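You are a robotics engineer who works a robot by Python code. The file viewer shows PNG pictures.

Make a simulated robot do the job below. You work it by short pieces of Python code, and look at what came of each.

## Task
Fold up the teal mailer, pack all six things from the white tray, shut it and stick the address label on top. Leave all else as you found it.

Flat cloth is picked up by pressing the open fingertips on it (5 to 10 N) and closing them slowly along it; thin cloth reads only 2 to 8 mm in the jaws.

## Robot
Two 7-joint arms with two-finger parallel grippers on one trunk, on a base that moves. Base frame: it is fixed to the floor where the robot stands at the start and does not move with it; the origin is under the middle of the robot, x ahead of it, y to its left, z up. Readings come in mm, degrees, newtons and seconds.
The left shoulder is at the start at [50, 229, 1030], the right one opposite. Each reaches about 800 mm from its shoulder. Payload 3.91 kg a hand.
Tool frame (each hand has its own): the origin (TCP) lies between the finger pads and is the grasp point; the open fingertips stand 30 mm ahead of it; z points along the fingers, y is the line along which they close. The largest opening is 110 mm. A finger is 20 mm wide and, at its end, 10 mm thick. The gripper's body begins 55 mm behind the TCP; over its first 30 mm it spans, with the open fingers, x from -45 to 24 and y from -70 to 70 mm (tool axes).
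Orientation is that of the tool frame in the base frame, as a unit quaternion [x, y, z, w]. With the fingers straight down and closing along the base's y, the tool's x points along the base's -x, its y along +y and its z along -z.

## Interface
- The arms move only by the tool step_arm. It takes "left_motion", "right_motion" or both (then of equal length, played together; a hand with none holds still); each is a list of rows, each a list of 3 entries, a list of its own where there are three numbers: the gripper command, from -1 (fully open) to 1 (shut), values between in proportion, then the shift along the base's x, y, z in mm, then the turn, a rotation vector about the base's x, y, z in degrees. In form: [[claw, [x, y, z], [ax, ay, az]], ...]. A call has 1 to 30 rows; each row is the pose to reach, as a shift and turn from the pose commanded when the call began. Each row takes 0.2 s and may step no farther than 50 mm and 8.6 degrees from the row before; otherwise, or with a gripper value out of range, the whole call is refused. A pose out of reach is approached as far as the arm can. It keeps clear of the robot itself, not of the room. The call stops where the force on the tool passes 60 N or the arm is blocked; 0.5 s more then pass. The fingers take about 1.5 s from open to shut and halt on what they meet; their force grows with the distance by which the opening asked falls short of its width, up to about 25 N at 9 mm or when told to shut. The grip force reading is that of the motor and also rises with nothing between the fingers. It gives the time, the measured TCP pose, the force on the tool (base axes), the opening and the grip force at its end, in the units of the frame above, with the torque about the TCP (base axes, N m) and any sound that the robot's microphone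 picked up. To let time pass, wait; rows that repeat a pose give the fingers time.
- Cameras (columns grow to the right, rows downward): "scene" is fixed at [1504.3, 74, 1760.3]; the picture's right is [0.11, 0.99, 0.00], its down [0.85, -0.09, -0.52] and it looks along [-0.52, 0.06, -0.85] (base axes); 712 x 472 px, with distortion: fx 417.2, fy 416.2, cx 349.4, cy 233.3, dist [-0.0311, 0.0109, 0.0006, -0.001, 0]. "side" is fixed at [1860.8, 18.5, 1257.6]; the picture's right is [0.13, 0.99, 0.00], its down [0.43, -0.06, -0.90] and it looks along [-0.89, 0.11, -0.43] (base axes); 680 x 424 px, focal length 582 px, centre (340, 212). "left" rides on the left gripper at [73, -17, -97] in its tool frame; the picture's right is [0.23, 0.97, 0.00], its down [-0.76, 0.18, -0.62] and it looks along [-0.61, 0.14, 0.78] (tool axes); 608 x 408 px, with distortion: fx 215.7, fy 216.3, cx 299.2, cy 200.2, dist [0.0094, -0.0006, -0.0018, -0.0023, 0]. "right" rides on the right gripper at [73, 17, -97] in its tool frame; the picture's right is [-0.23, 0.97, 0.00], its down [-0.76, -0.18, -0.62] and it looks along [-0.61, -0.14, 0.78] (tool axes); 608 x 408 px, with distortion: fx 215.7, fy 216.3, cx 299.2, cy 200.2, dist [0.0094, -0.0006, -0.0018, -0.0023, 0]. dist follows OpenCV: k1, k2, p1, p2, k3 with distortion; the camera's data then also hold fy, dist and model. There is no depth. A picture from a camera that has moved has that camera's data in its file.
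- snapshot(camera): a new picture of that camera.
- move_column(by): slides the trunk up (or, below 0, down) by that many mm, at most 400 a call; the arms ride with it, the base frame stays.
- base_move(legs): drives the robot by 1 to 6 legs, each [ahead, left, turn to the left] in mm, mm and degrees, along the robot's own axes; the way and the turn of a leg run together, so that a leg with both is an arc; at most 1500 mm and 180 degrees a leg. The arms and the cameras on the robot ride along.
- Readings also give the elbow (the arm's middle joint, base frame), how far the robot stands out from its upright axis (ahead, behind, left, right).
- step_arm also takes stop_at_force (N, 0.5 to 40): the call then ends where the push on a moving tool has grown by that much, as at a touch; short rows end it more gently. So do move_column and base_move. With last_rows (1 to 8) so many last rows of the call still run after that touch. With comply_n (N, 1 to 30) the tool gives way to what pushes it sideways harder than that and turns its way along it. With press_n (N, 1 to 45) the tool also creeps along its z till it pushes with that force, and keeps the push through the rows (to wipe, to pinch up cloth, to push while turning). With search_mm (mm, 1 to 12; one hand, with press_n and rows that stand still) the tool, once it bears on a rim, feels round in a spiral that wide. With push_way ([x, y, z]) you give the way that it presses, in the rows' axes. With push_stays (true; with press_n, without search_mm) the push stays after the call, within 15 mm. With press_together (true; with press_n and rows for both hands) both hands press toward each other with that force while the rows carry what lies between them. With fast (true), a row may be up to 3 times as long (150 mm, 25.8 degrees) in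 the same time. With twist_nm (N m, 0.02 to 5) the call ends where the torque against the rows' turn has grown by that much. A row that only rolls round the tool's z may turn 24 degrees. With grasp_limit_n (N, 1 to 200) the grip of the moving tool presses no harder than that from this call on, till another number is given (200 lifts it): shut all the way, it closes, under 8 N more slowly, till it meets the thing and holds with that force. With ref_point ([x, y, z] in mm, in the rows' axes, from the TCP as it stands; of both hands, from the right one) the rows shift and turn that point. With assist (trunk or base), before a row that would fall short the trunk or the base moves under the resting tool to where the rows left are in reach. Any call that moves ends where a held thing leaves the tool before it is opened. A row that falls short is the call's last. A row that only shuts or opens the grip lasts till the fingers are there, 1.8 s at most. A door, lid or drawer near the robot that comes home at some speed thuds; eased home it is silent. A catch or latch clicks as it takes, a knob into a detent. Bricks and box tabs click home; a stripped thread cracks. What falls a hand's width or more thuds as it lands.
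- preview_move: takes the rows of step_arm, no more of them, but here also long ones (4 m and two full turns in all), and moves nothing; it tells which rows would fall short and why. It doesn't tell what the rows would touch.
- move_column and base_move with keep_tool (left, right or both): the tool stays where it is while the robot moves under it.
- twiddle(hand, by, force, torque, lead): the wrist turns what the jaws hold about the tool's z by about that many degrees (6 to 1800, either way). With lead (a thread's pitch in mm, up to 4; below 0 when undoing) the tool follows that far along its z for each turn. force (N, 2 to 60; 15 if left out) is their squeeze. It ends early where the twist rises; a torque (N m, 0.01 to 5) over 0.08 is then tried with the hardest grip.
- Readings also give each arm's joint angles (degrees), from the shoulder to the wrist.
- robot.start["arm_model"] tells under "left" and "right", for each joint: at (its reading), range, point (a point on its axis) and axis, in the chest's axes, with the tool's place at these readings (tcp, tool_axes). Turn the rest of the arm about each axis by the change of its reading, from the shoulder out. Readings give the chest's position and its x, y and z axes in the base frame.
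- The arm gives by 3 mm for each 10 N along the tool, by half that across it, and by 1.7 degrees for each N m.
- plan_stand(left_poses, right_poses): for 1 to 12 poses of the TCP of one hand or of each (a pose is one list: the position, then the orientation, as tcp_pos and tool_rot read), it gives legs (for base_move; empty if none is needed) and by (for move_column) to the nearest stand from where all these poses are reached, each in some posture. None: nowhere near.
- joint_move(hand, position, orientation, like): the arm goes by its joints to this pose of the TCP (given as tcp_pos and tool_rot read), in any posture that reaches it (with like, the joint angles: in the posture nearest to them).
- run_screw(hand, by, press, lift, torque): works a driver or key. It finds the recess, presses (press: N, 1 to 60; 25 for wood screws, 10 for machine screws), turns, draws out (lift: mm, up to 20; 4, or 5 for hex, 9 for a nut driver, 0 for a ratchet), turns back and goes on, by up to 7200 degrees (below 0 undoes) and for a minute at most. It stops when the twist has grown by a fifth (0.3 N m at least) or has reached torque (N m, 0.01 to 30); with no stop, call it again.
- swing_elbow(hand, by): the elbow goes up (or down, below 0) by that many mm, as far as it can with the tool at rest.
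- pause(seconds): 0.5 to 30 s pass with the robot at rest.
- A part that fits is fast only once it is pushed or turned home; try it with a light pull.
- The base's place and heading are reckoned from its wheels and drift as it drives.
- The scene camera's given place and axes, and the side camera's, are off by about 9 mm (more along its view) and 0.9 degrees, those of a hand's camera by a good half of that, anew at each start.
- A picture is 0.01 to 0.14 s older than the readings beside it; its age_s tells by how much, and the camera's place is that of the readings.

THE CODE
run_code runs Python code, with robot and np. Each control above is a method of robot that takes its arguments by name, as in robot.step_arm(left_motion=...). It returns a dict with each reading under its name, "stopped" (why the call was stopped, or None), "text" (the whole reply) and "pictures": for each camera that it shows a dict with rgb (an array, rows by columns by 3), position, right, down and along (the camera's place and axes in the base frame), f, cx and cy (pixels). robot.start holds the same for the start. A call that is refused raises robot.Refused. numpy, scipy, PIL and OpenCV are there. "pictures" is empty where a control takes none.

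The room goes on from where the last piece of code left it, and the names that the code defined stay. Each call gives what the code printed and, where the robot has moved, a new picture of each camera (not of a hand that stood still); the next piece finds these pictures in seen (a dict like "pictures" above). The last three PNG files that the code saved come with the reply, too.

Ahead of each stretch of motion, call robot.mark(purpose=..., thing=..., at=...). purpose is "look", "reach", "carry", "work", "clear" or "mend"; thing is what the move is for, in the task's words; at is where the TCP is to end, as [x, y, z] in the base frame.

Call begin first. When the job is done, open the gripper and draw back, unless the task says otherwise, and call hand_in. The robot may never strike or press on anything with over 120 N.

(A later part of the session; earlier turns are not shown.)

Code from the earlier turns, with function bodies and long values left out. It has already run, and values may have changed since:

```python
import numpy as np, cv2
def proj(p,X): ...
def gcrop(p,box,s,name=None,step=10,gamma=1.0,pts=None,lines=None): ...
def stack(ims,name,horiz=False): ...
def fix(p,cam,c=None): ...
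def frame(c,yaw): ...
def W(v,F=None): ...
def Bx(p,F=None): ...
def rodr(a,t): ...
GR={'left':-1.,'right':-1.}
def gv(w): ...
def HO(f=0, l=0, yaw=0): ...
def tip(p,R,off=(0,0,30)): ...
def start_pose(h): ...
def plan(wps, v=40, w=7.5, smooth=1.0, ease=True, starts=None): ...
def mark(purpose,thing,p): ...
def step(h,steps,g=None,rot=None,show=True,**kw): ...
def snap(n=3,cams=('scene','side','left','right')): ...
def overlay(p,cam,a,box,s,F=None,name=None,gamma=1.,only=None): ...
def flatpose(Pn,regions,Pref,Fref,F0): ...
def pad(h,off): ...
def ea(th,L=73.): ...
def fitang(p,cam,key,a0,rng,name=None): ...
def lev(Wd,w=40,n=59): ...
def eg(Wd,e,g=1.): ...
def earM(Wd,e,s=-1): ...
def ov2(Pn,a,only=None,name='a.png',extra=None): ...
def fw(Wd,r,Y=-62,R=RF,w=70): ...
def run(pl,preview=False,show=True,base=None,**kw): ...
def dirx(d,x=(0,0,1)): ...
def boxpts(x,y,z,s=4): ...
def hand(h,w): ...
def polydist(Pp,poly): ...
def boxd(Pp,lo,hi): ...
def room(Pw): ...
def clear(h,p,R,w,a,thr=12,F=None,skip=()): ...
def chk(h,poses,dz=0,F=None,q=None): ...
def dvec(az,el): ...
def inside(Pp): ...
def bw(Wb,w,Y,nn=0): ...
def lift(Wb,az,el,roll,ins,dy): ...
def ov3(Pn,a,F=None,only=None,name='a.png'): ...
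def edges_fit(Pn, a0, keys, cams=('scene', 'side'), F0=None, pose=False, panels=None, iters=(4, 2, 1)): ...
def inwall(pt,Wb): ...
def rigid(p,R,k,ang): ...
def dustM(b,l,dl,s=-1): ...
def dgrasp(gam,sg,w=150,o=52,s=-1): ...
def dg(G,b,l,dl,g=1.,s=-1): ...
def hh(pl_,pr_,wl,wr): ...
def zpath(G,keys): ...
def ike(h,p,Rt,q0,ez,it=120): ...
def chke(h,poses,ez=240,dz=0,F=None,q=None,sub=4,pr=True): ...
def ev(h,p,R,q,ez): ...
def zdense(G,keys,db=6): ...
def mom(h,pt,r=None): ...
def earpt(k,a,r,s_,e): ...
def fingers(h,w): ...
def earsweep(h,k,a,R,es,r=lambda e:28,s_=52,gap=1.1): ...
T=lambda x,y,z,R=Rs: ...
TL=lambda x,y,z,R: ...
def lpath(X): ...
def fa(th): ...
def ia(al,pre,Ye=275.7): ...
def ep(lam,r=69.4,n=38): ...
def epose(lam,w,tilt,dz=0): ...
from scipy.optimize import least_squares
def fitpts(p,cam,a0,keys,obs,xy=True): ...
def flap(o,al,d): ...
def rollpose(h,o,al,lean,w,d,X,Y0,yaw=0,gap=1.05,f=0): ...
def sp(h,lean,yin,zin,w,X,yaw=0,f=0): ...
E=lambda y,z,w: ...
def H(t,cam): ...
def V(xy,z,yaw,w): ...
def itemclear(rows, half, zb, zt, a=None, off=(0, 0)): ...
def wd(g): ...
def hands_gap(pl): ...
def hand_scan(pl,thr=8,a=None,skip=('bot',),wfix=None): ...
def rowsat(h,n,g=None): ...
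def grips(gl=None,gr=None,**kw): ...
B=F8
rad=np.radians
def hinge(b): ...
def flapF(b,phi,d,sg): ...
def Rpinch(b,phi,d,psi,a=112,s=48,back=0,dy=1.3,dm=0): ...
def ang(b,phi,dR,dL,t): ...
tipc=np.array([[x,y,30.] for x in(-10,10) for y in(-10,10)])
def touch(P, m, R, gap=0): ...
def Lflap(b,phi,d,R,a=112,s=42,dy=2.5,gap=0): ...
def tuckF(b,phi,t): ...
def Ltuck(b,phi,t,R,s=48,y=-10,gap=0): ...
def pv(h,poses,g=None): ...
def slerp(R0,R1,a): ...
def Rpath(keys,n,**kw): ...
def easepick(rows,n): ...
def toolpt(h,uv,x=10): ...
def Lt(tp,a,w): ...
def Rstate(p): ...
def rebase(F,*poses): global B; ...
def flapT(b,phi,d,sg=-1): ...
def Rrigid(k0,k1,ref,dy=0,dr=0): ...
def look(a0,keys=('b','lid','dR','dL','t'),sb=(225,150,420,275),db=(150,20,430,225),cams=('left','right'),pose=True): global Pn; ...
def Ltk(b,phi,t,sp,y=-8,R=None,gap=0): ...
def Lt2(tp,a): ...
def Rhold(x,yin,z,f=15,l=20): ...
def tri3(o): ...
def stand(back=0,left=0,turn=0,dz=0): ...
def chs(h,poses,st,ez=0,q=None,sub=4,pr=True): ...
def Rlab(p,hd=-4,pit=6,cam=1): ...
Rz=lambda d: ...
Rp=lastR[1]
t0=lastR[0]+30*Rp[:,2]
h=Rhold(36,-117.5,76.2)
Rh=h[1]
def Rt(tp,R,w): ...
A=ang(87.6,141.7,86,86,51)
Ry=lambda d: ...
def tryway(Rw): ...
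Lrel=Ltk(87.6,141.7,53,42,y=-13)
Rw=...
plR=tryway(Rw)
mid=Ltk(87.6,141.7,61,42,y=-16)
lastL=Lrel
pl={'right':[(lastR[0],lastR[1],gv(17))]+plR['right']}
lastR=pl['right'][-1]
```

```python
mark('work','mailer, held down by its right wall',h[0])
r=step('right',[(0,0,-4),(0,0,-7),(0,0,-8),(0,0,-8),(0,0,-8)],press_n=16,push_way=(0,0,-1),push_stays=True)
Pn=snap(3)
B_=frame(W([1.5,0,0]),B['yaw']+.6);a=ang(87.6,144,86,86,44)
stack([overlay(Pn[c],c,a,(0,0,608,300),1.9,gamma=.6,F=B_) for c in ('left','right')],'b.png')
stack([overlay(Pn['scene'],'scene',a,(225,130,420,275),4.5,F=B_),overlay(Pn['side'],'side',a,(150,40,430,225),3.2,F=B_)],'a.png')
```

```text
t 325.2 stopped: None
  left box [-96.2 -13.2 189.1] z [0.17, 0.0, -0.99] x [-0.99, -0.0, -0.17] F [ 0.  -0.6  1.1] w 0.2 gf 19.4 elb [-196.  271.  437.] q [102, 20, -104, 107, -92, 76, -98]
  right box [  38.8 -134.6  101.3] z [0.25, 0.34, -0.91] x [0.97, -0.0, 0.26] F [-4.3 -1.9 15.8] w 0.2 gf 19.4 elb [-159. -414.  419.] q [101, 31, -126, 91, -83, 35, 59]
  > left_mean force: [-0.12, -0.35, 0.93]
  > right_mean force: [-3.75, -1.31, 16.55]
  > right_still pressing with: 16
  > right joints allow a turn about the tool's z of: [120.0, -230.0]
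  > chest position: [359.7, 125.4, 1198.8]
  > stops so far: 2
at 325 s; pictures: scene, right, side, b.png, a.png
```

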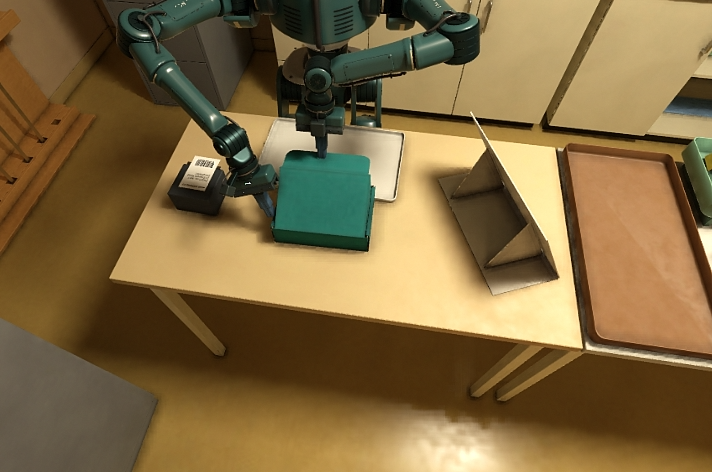

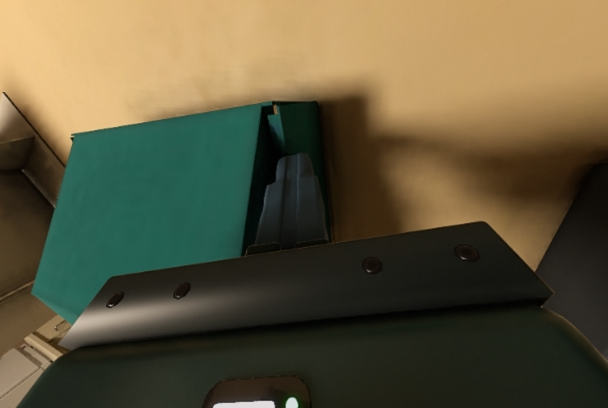

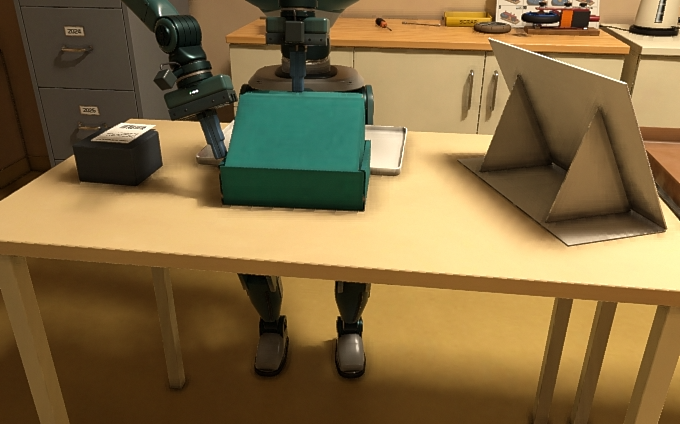

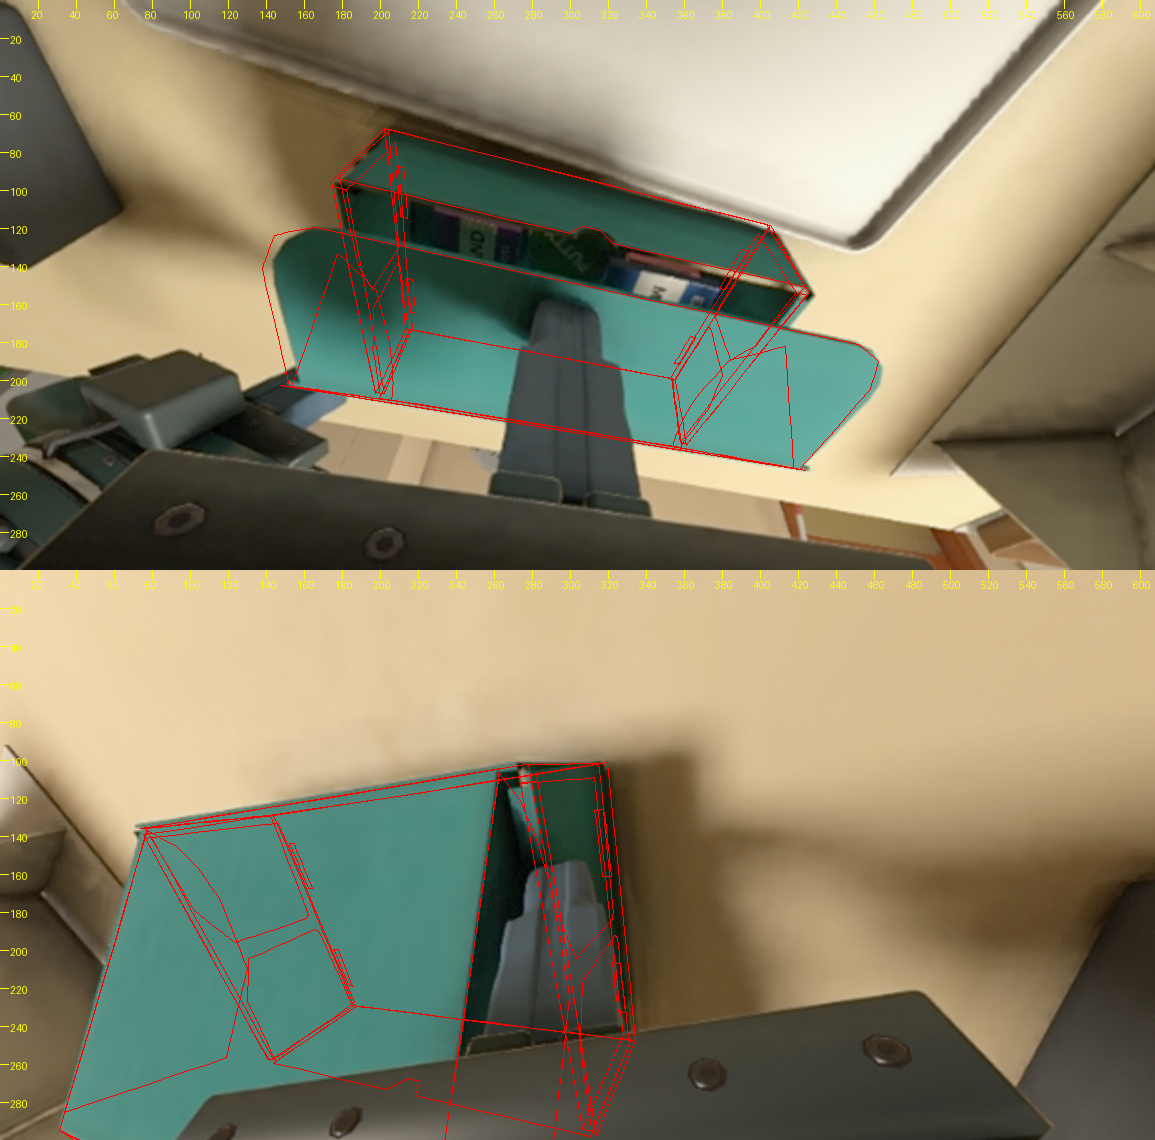

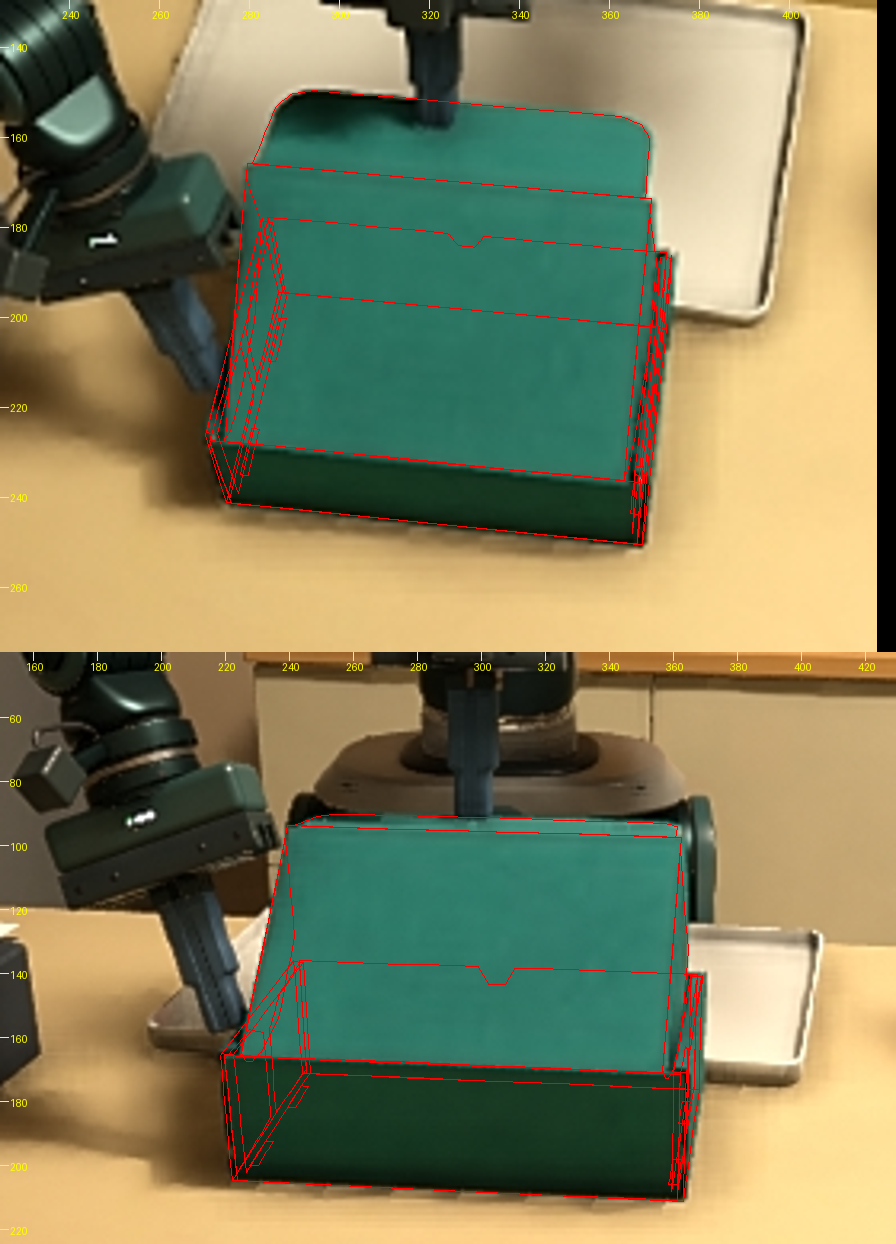

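```python
(lastL,)=rebase(B_,lastL);RT=lastL[1];yL=lastL[0][1]
K=np.array([(144,47,42.5),(144.5,65,41),(146.5,88,39.5),(149,109,39)])
Lr=[Ltk(87.3,*[np.interp(u,[0,.3,.65,1],K[:,j]) for j in range(3)],y=yL) for u in np.linspace(0,1,61)[1:]]
pl={'left':easepick(Lr,6)};print(lastL[0].round(1),[p.round() for p,_,_ in pl['left']],hh(pl['left'][-1][:2],start_pose('right'),0,0))
mark('work','tuck flap of the mailer, folded in',pl['left'][-1][0])
r=run(pl,base={'left':lastL[:2]});lastL=pl['left'][-1];print(lastL[0])
a,Fq=look(ang(87.3,149,86,86,103),keys=('lid',),sb=(225,135,420,275),db=(150,40,430,225))
```

```text
[-96.9 -12.  188.8] [array([-98., -12., 181.]), array([-94., -12., 171.]), array([-89., -12., 161.]), array([-82., -12., 152.]), array([-77., -12., 147.]), array([-74., -12., 144.])] 62.2
t 326.8 stopped: None
  left box [-78.  -10.5 147.7] z [0.17, 0.0, -0.99] x [-0.99, 0.01, -0.17] F [-5.2  0.1  2.4] w 0.2 gf 20.0 elb [-187.  266.  412.] q [97, 18, -106, 102, -96, 73, -100]
  right box [  36.4 -134.9  101.5] z [0.25, 0.34, -0.91] x [0.96, -0.02, 0.26] F [-0.7 -1.6 15.1] w 0.2 gf 19.6 elb [-165. -412.  419.] q [101, 30, -126, 90, -83, 35, 59]
  > right_still pressing with: 16
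  > left joints allow a turn about the tool's z of: [70.0, -270.0]
  > chest position: [359.4, 125.5, 1198.8]
  > stops so far: 2
[-74.4 -12.  144.5]
{'lid': 60.8} [5.2 1.  0.9]
at 327 s; pictures: scene, left, side, a.png, b.png
```

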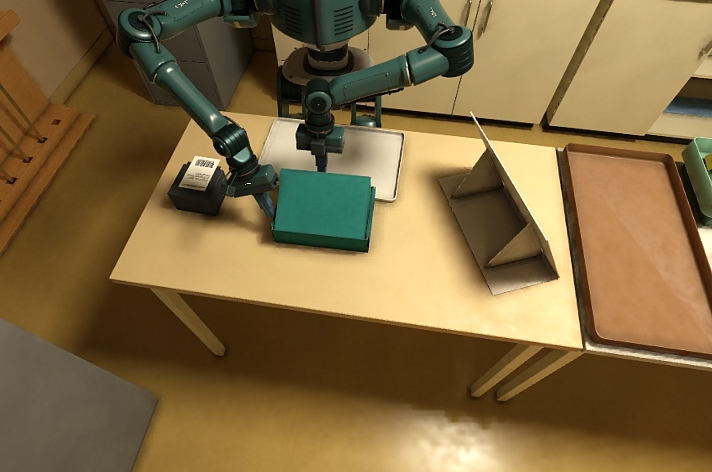

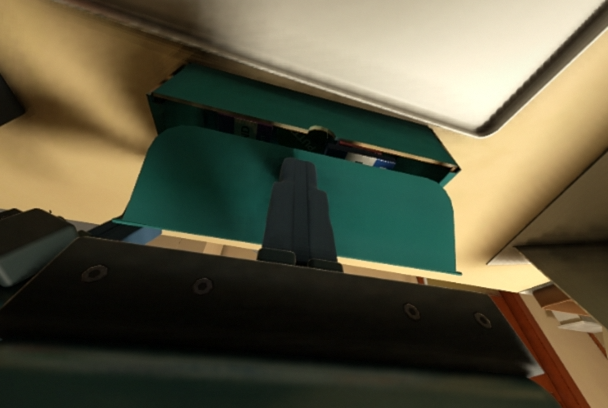

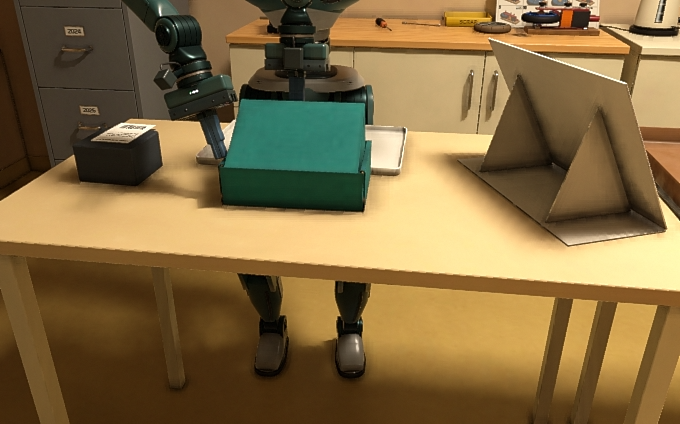

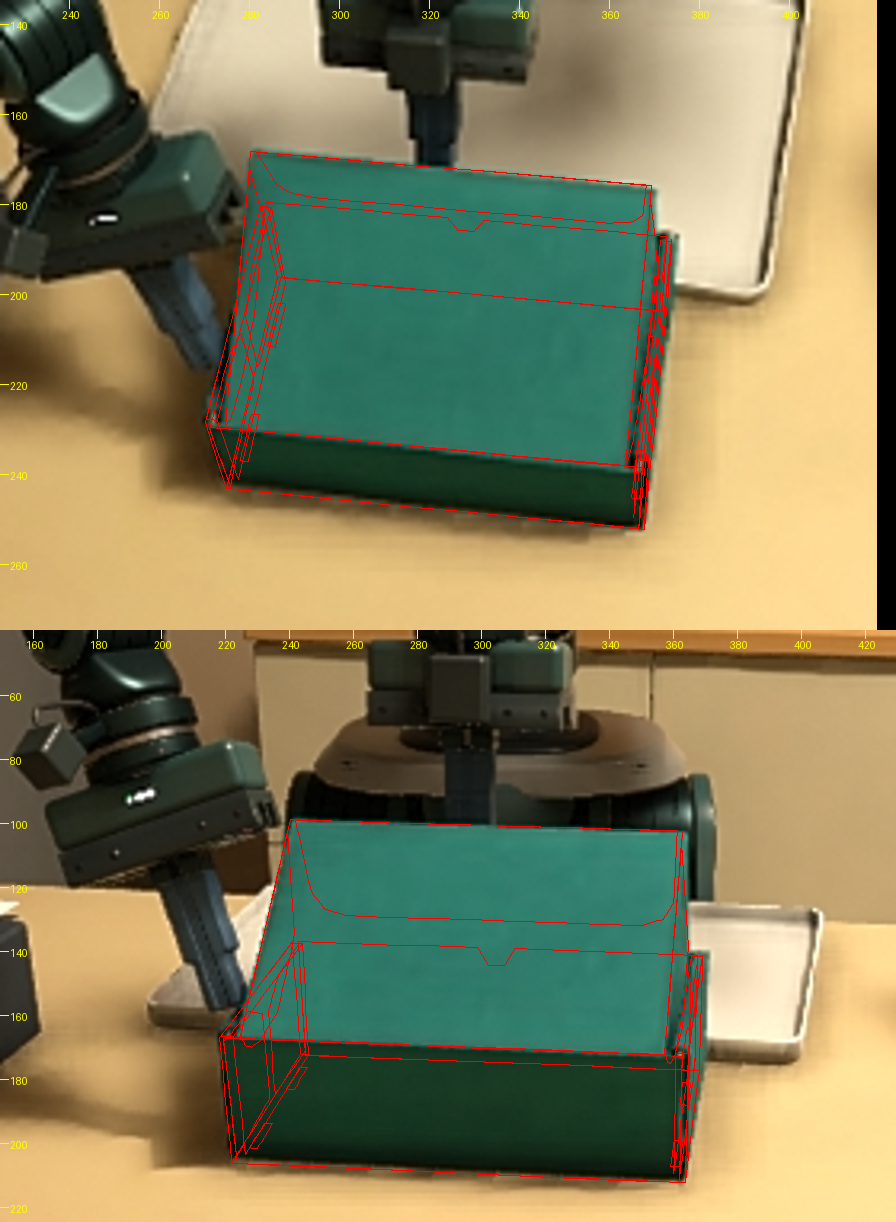

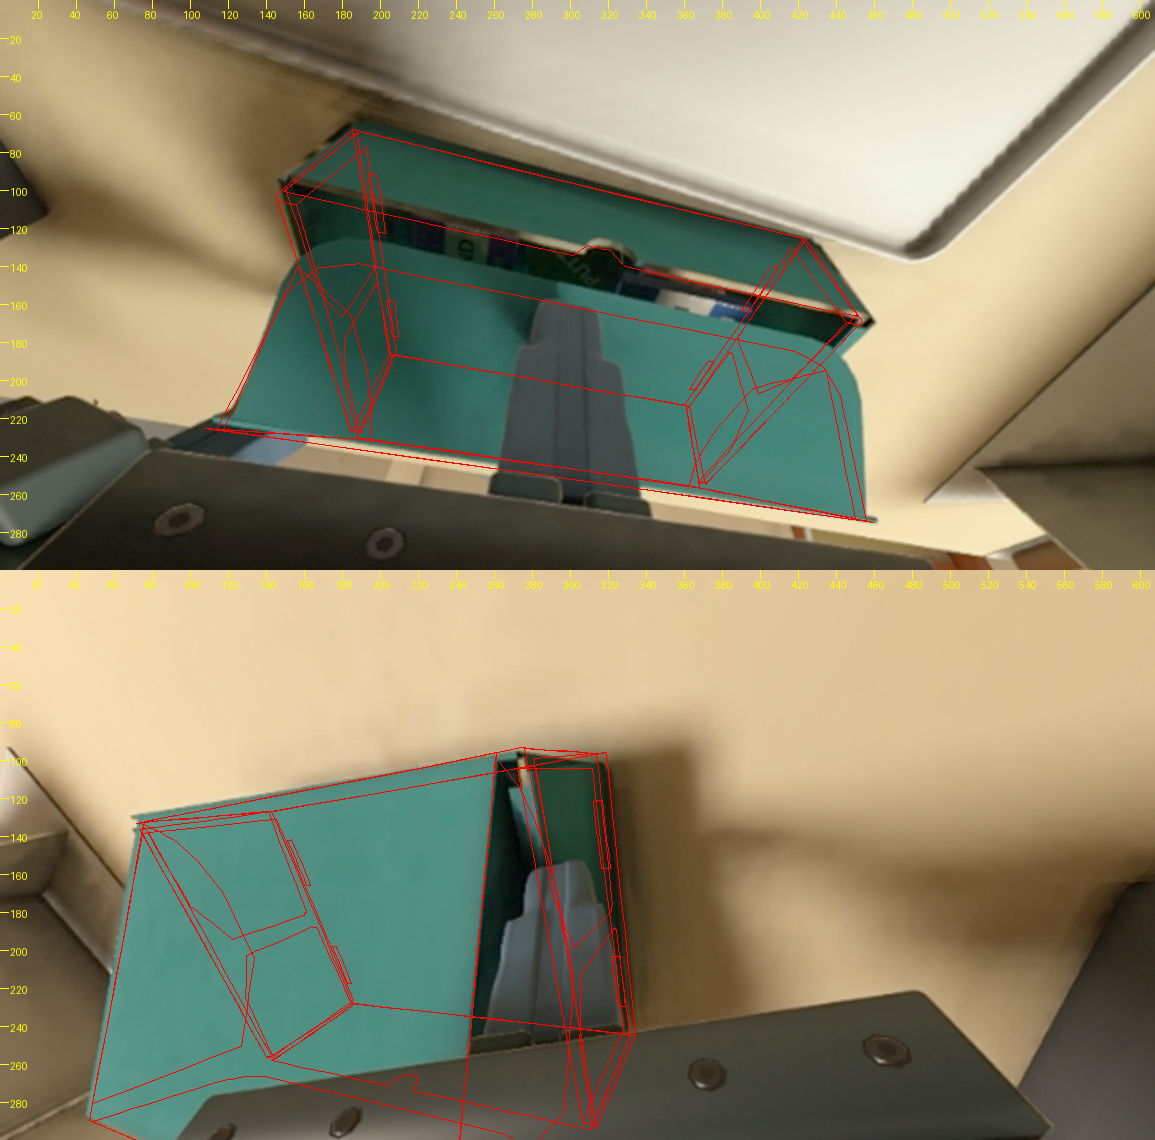

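```python
def tuckfit(cr,cl,fr,fl,edge,x0=(85,148,95,0,0,0)):
    q=fix(Pn['left'],'left')
    def geo(x):
        F=frame(W([x[3],x[4],0]),B['yaw']+x[5]);O,w,m=tuckF(x[0],x[1],x[2]);return F,O,w,m
    def res(x):
        F,O,w,m=geo(x);P=lambda p:proj(q,W(np.atleast_2d(p),F))
        out=[P(O-m*.8+[0,-111,0])[0]-cr,P(O-m*.8+[0,111,0])[0]-cl,P([-80.5,-121,74.5])[0]-fr,P([-80.5,121,74.5])[0]-fl]
        e=P(np.array([O+66*w-m+[0,y,0] for y in np.linspace(-88,88,30)]));out.append([np.interp(u,e[:,0],e[:,1])-v for u,v in edge]);out.append([(x[0]-85)*.3])
        return np.concatenate(out)
    s=least_squares(res,x0);F,O,w,m=geo(s.x);print(s.x.round(1),s.fun.round(1));T=O+66*w
    pm,Rm=start_pose('left');c=Bx(W(tipc@Rm.T+pm),F)
    print('crease',O.round(1),'tip',T.round(1),'finger corners s',((c-O)@w).round(1),'m',((c-O)@m).round(1));return s.x
gcrop(Pn['left'],(100,50,480,290),3.5,'a.png',gamma=.6,step=20)
x=tuckfit((113,219),(461,273),(148,94),(459,169),[(200,127.5),(300,149.5),(410,174)])
```

```text
[ 84.8 149.   93.5   2.6   3.   -0.8] [-0.2  0.1 -0.1 -0.2  1.8 -0.3 -1.6 -1.9 -0.4  0.2  0.2 -0.1]
crease [-46.8   0.  154.2] tip [-77.3   0.   95.7] finger corners s [39.2 39.2 51.3 51.3] m [ -0.6  -0.7 -16.6 -16.7]
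at 327 s; pictures: a.png
```

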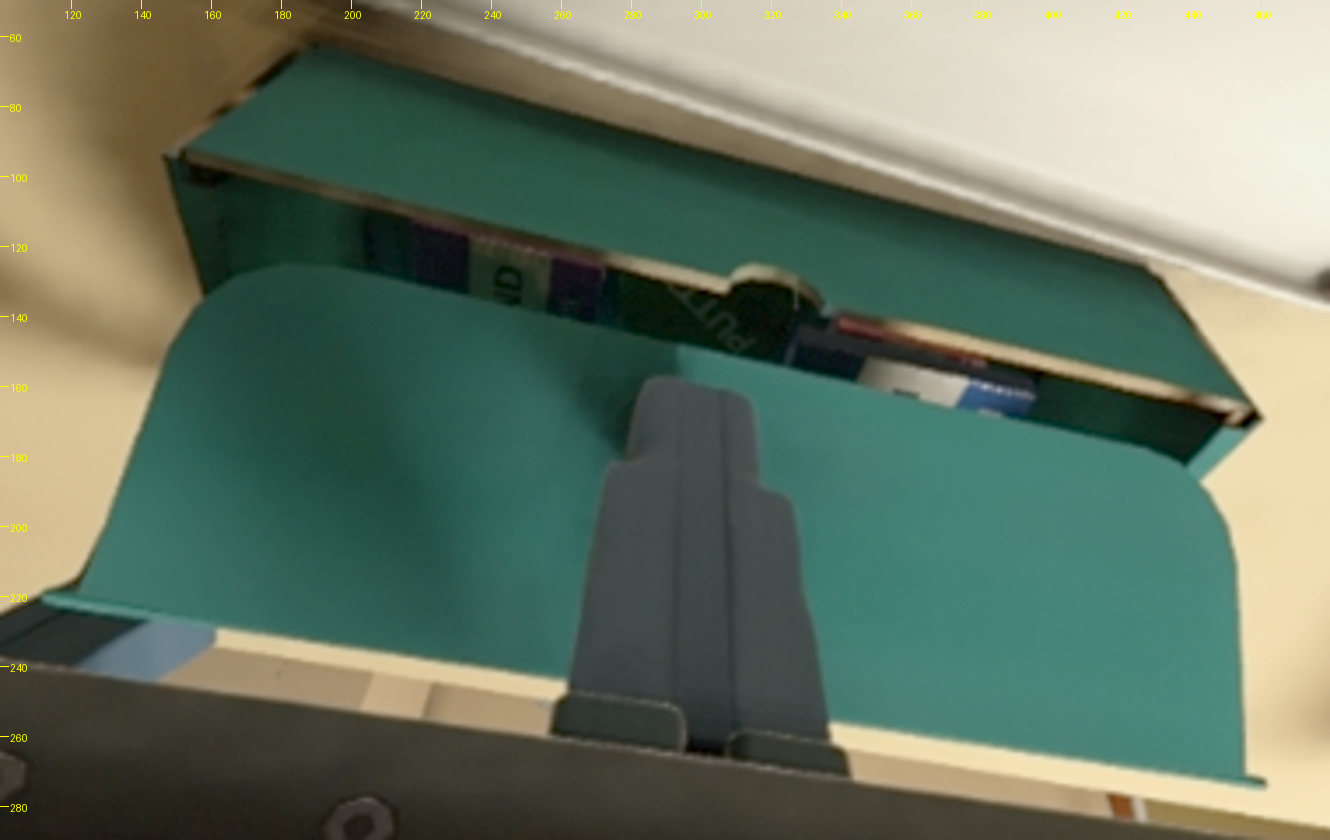

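```python
ref=Ltk(84.8,149,93.5,39.2,y=yL)[0];off=lastL[0]-ref;print(off)
K=np.array([(149,93.5),(153,100),(157,100.5),(161.5,99.5)])
Lr=[]
for u in np.linspace(0,1,61)[1:]:
    p,R,g=Ltk(84.8,*[np.interp(u,[0,.36,.68,1],K[:,j]) for j in range(2)],39.2,y=yL);Lr.append((p+off,R,1.))
pl={'left':easepick(Lr,6)};print([p.round(1) for p,_,_ in pl['left']],hh(pl['left'][-1][:2],start_pose('right'),0,0))
mark('work','tuck flap of the mailer, led in behind the front wall',pl['left'][-1][0])
r=run(pl,base={'left':lastL[:2]});lastL=pl['left'][-1];print(lastL[0])
Pn=snap(3)
gcrop(Pn['left'],(60,50,520,300),2.8,'a.png',gamma=.6,step=20)
```

```text
[ 6.6  0.  -3.4]
[array([-74. , -12. , 140.4]), array([-73.1, -12. , 133.1]), array([-74. , -12. , 125.9]), array([-75.2, -12. , 118.4]), array([-76.1, -12. , 112.9]), array([-76.5, -12. , 109.8])] 64.5
t 328.3 stopped: None
  left box [-78.6 -11.5 111.1] z [0.17, -0.0, -0.99] x [-0.99, 0.01, -0.17] F [-1.9 -1.8  2. ] w 0.2 gf 19.7 elb [-183.  264.  396.] q [94, 17, -110, 101, -100, 69, -99]
  right box [  36.4 -136.1  100.7] z [0.26, 0.34, -0.91] x [0.96, -0.02, 0.27] F [-0.9 -1.  16.5] w 0.2 gf 20.0 elb [-165. -413.  421.] q [101, 30, -126, 90, -84, 35, 60]
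  > right_still pressing with: 16
  > left joints allow a turn about the tool's z of: [70.0, -300.0]
  > chest position: [359.7, 126.8, 1202.6]
  > stops so far: 2
[-76.5 -12.  109.8]
at 328 s; pictures: scene, left, side, a.png
```

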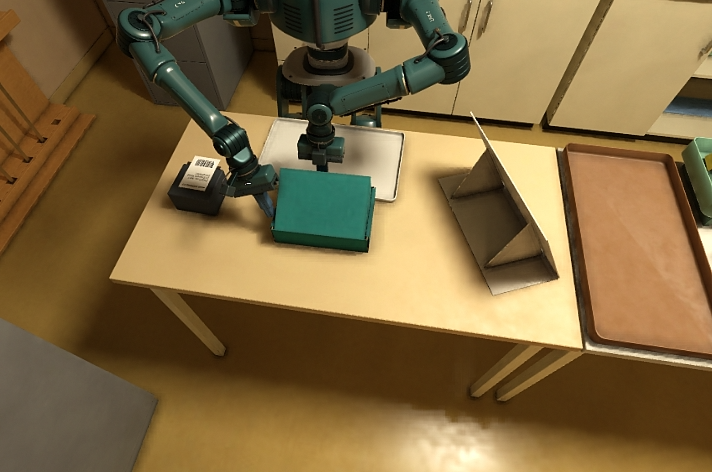

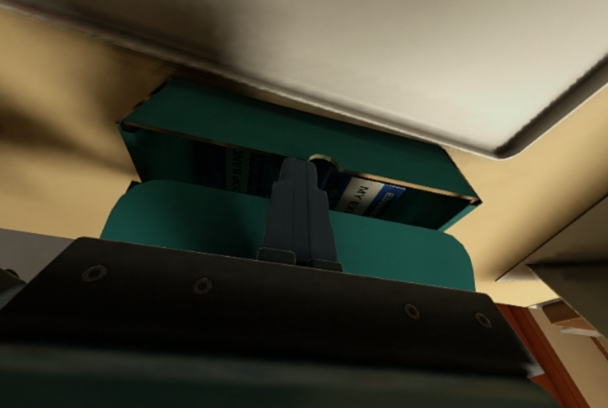

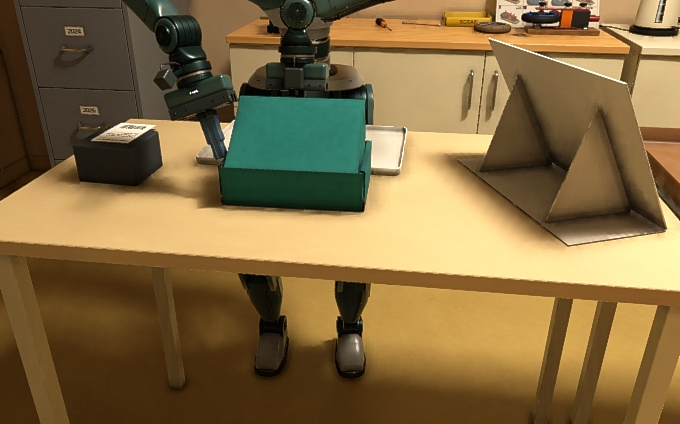

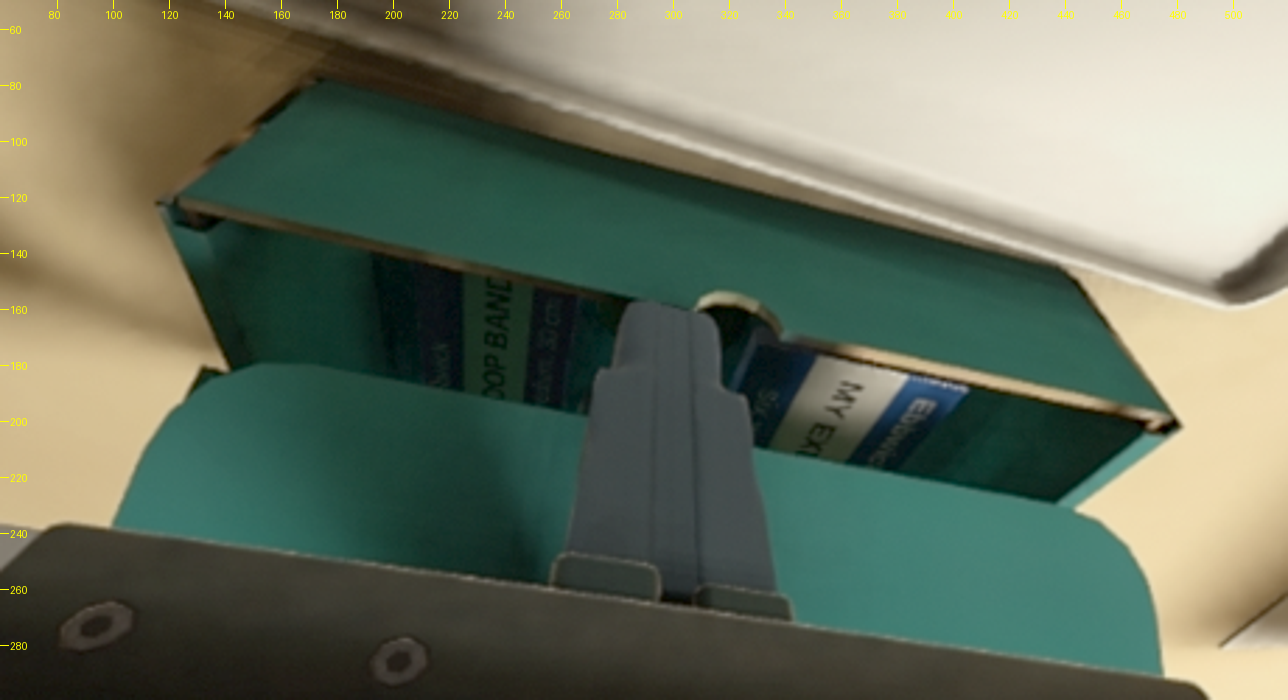

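```python
a,Fq=edges_fit(Pn,ang(84.8,147,86,86,100),['b','lid'],pose=False,F0=frame(W([2.6,1,0]),B['yaw']),iters=(2,1))
q=fix(Pn['left'],'left')
for t in (95,100,105,110):
    O,w,m=tuckF(a['b'],a['b']+a['lid'],t);F_=frame(W([2.6,3,0]),B['yaw']-.8)
    e=proj(q,W(np.array([O+66*w-m+[0,y,0] for y in np.linspace(-88,88,30)]),F_));print(t,(O+66*w).round(1),[round(float(np.interp(u,e[:,0],e[:,1])-v),1) for u,v in((200,183.5),(260,195),(380,217.5))])
stack([gcrop(Pn['right'],(200,80,360,260),5,gamma=.45,step=20),gcrop(Pn['left'],(90,100,210,250),6,gamma=.4,step=20)],'a.png',True)
stack([gcrop(Pn['scene'],(345,165,390,260),9,gamma=.6,step=10),gcrop(Pn['side'],(340,85,390,220),6.3,gamma=.6,step=10),gcrop(Pn['side'],(195,85,260,220),6.3,gamma=.6,step=10)],'b.png',True)
```

```text
{'b': 84.7, 'lid': 56.9} []
95 [-71.8   0.  115.5] [20.4, 19.3, 17.7]
100 [-66.8   0.  112.5] [21.4, 20.3, 18.6]
105 [-61.6   0.  110. ] [23.2, 22.1, 20.2]
110 [-56.3   0.  108. ] [25.8, 24.5, 22.4]
at 328 s; pictures: a.png, b.png
```

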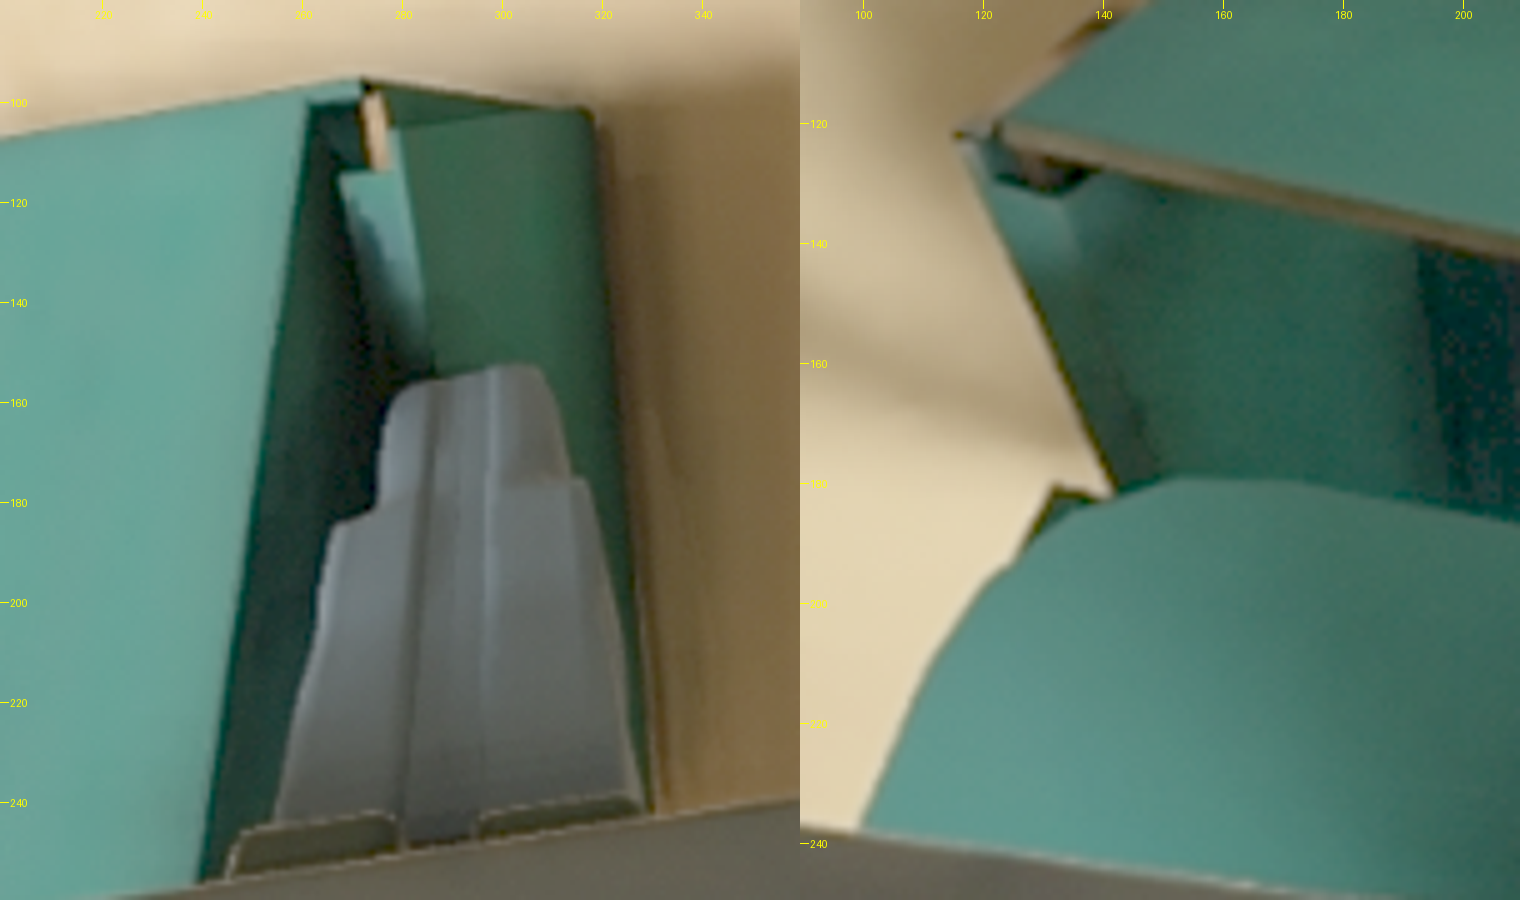

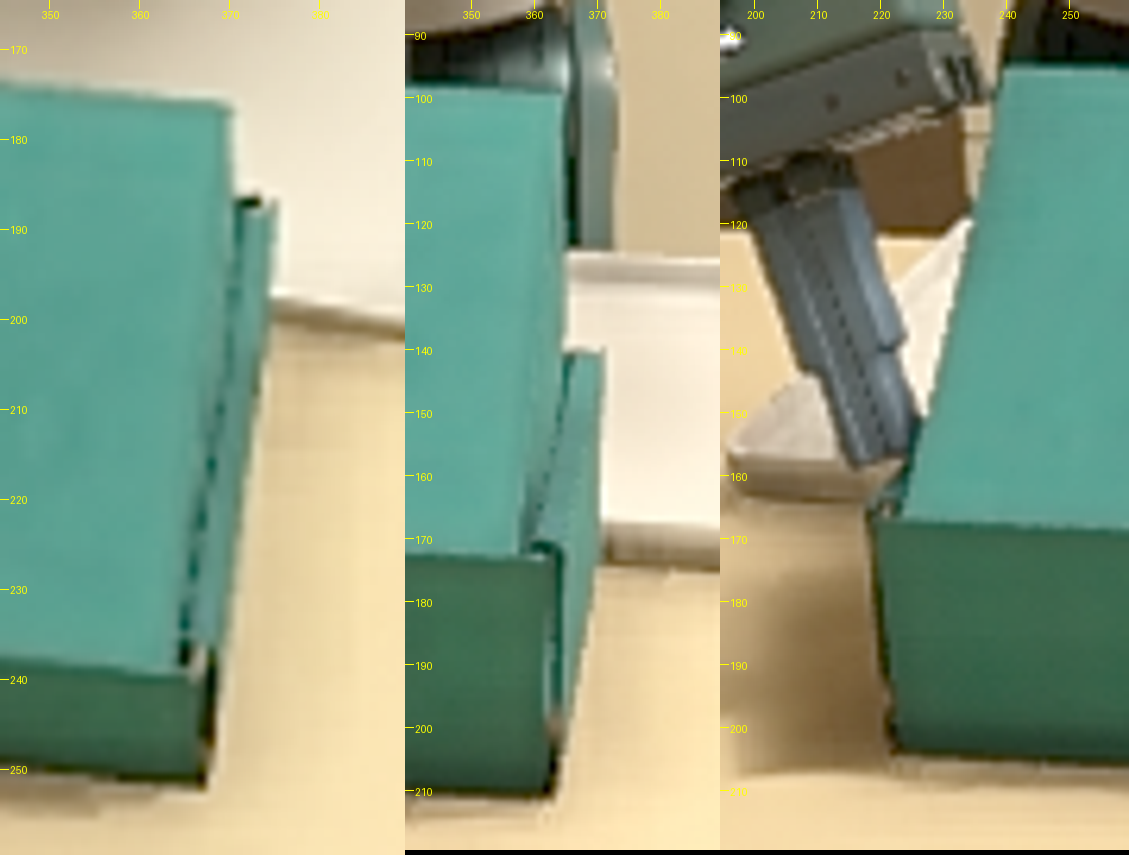

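```python
F_=frame(W([2.6,3,0]),B['yaw']-.8);pm,Rm=start_pose('left');c=Bx(W(tipc@Rm.T+pm),F_);print(c.round(1))
for phi in (145,146.5,148):
  for t in (95,100,105):
    O,w,m=tuckF(84.8,phi,t)
    e=proj(q,W(np.array([O+66*w-m+[0,y,0] for y in np.linspace(-88,88,30)]),F_));T=O+66*w;print(phi,t,T.round(1),[round(float(np.interp(u,e[:,0],e[:,1])-v),1) for u,v in((200,183.5),(260,195),(380,217.5))],'finger side gap',round(T[0]-1-(c[:,0].max()-(T[2]-c[:,2].max())*.176),1))
a=ang(84.8,146.5,86.5,86.5,97)
stack([overlay(Pn['left'],'left',a,(60,50,520,300),2.6,gamma=.55,F=F_),overlay(Pn['side'],'side',a,(190,80,400,225),5,F=frame(W([2.6,1,0]),B['yaw']-.5))],'a.png')
```

```text
[[-66.  -25.6  83.2]
 [-66.1  -5.6  83.2]
 [-85.8 -25.7  79.8]
 [-85.9  -5.7  79.8]]
145 95 [-74.    0.  106.2] [3.4, 3.0, 2.7] finger side gap -4.9
145 100 [-68.9   0.  103.5] [5.7, 5.3, 4.8] finger side gap -0.3
145 105 [-63.6   0.  101.3] [8.7, 8.2, 7.4] finger side gap 4.7
146.5 95 [-74.7   0.  102. ] [-3.5, -3.6, -3.4] finger side gap -6.4
146.5 100 [-69.6   0.   99.5] [-0.7, -0.9, -0.8] finger side gap -1.7
146.5 105 [-64.2   0.   97.4] [2.8, 2.5, 2.2] finger side gap 3.4
148 95 [-75.4   0.   97.8] [-10.1, -9.9, -9.2] finger side gap -7.8
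148 100 [-70.1   0.   95.4] [-6.7, -6.7, -6.2] finger side gap -2.9
148 105 [-64.7   0.   93.5] [-2.8, -2.9, -2.8] finger side gap 2.1
at 328 s; pictures: a.png
```

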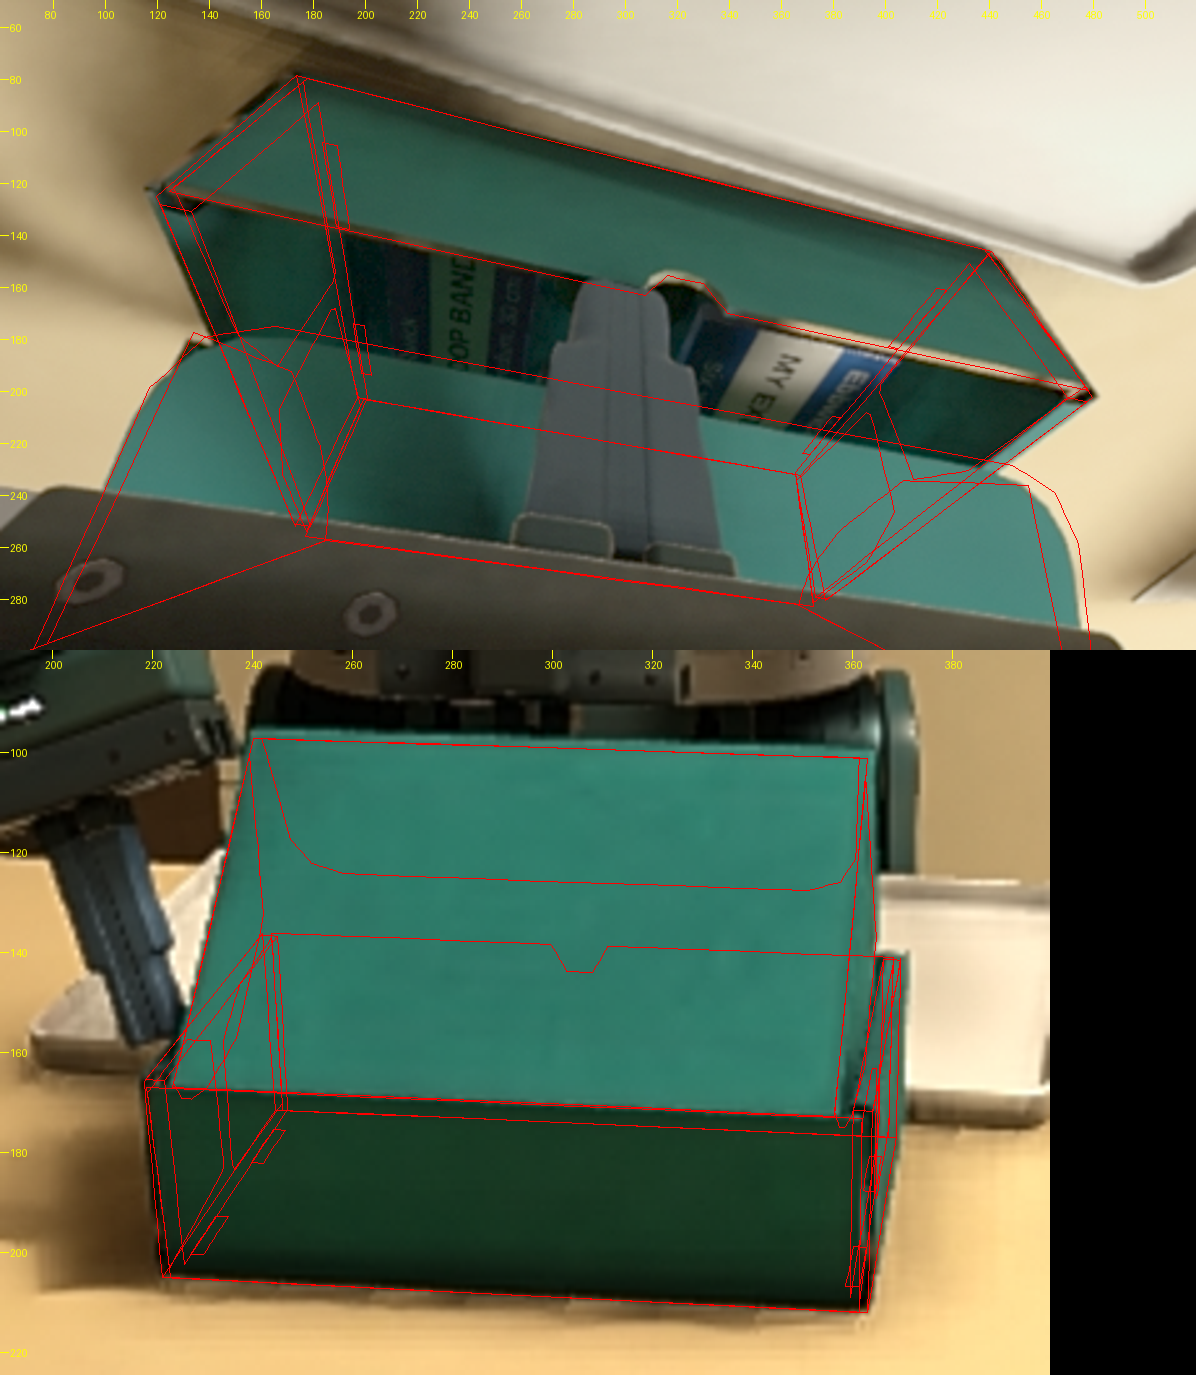

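```python
(lastL,)=rebase(frame(W([2.6,1,0]),B['yaw']-.6),lastL);yL=lastL[0][1]
def Lq(tp,f,yaw,w): R=HO(f,0,yaw);return (tip(tp,R),R,gv(w))
t0=lastL[0]+30*lastL[1][:,2];print(t0)
Lw=[Lq((-106,yL,87),10,4,0),Lq((-128,yL,108),10,20,0),Lq((-130,yL,170),10,48,0),Lq((-105,yL,205),9,72,30),Lq((-70,yL,208),8,90,43)]
pl=plan({'left':Lw},v=[22,30,36,36,26],w=7.8,smooth=.7,starts={'left':lastL[:2]})
Rnow=start_pose('right')
for i,(p,R,g) in enumerate(pl['left']): print(i,(p+30*R[:,2]).round(),[clear('left',p,R,wd(g),ang(84.8,phi,86,86,57),thr=6) for phi in(146,134)] if i>1 else '',hh((p,R),Rnow,wd(g),0))
print([(phi,clear('right',*Rnow,0,ang(85,phi,86,86,57),thr=6,skip=('ebR','oR','sR','iR','dR'))) for phi in(140,136,132)])
r=run(pl,preview=True,base={'left':lastL[:2]})
```

```text
[-73.8 -13.8  80.3]
0 [-84. -14.  82.]  72.5
1 [-102.  -14.   87.]  86.0
2 [-115.  -14.   95.] [[('fm', 't', 5.5)], []] 93.4
3 [-124.  -14.  105.] [[], []] 97.0
4 [-128.  -14.  118.] [[], []] 98.1
5 [-129.  -14.  134.] [[], []] 98.9
6 [-129.  -14.  150.] [[], []] 103.8
7 [-129.  -14.  165.] [[], []] 110.0
8 [-124.  -14.  178.] [[], []] 110.6
9 [-117.  -14.  188.] [[], []] 109.1
10 [-109.  -14.  199.] [[], []] 107.5
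11 [-99. -14. 205.] [[], []] 92.1
12 [-85. -14. 207.] [[], []] 78.6
13 [-75. -14. 208.] [[], []] 72.5
14 [-70. -14. 208.] [[], []] 70.8
[(140, []), (136, [('rail', 'lid', 0.6)]), (132, [('rail', 'lid', 0.0), ('rail', 't', 3.7)])]
15 every row is in reach
at 328 s; pictures: scene, side
```

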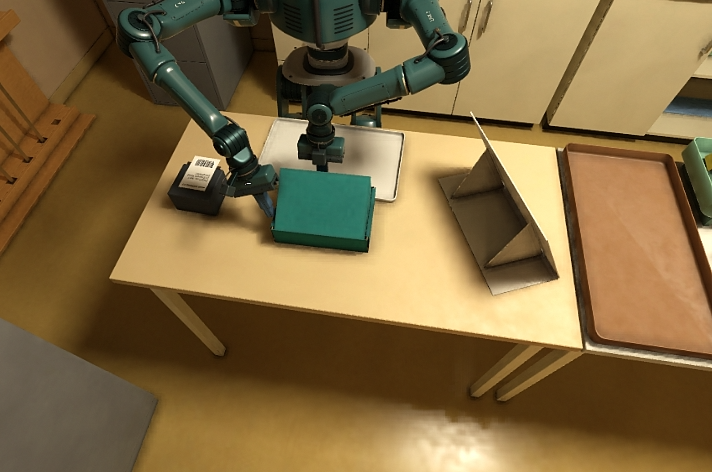

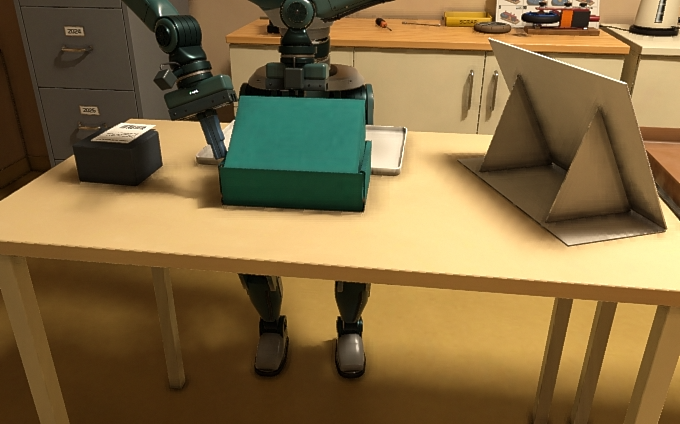

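```python
Lw[-1]=Lq((-55,yL,205),6,90,43)
pl=plan({'left':Lw},v=[22,30,36,36,30],w=7.8,smooth=.7,starts={'left':lastL[:2]})
mark('mend','front edge of the lid and its tuck flap',pl['left'][-1][0])
r=run(pl,base={'left':lastL[:2]});lastL=pl['left'][-1];print(lastL[0])
a,Fq=look(ang(85.5,139,86,86,55),keys=('b','lid','t'),sb=(225,135,420,275),db=(150,40,430,225),pose=False)
```

```text
t 332.7 stopped: None
  left box [-58.4 -14.3 234.2] z [0.1, -0.01, -0.99] x [0.0, -1.0, 0.01] F [-0.4 -0.7  0. ] w 42.6 gf 0.1 elb [-196.  262.  443.] q [102, 18, -97, 94, -84, 83, -19]
  right box [  35.4 -137.   100.8] z [0.25, 0.34, -0.91] x [0.97, -0.01, 0.26] F [-0.6 -2.4 17.1] w 0.2 gf 19.8 elb [-163. -416.  421.] q [101, 30, -126, 90, -83, 35, 59]
  > right_still pressing with: 16
  > left joints allow a turn about the tool's z of: [150.0, -190.0]
  > chest position: [359.9, 126.8, 1202.2]
  > stops so far: 2
[-58.1 -13.8 234.8]
{'b': 84.6, 'lid': 51.7, 't': 52.5} []
at 333 s; pictures: scene, left, side, a.png, b.png
```

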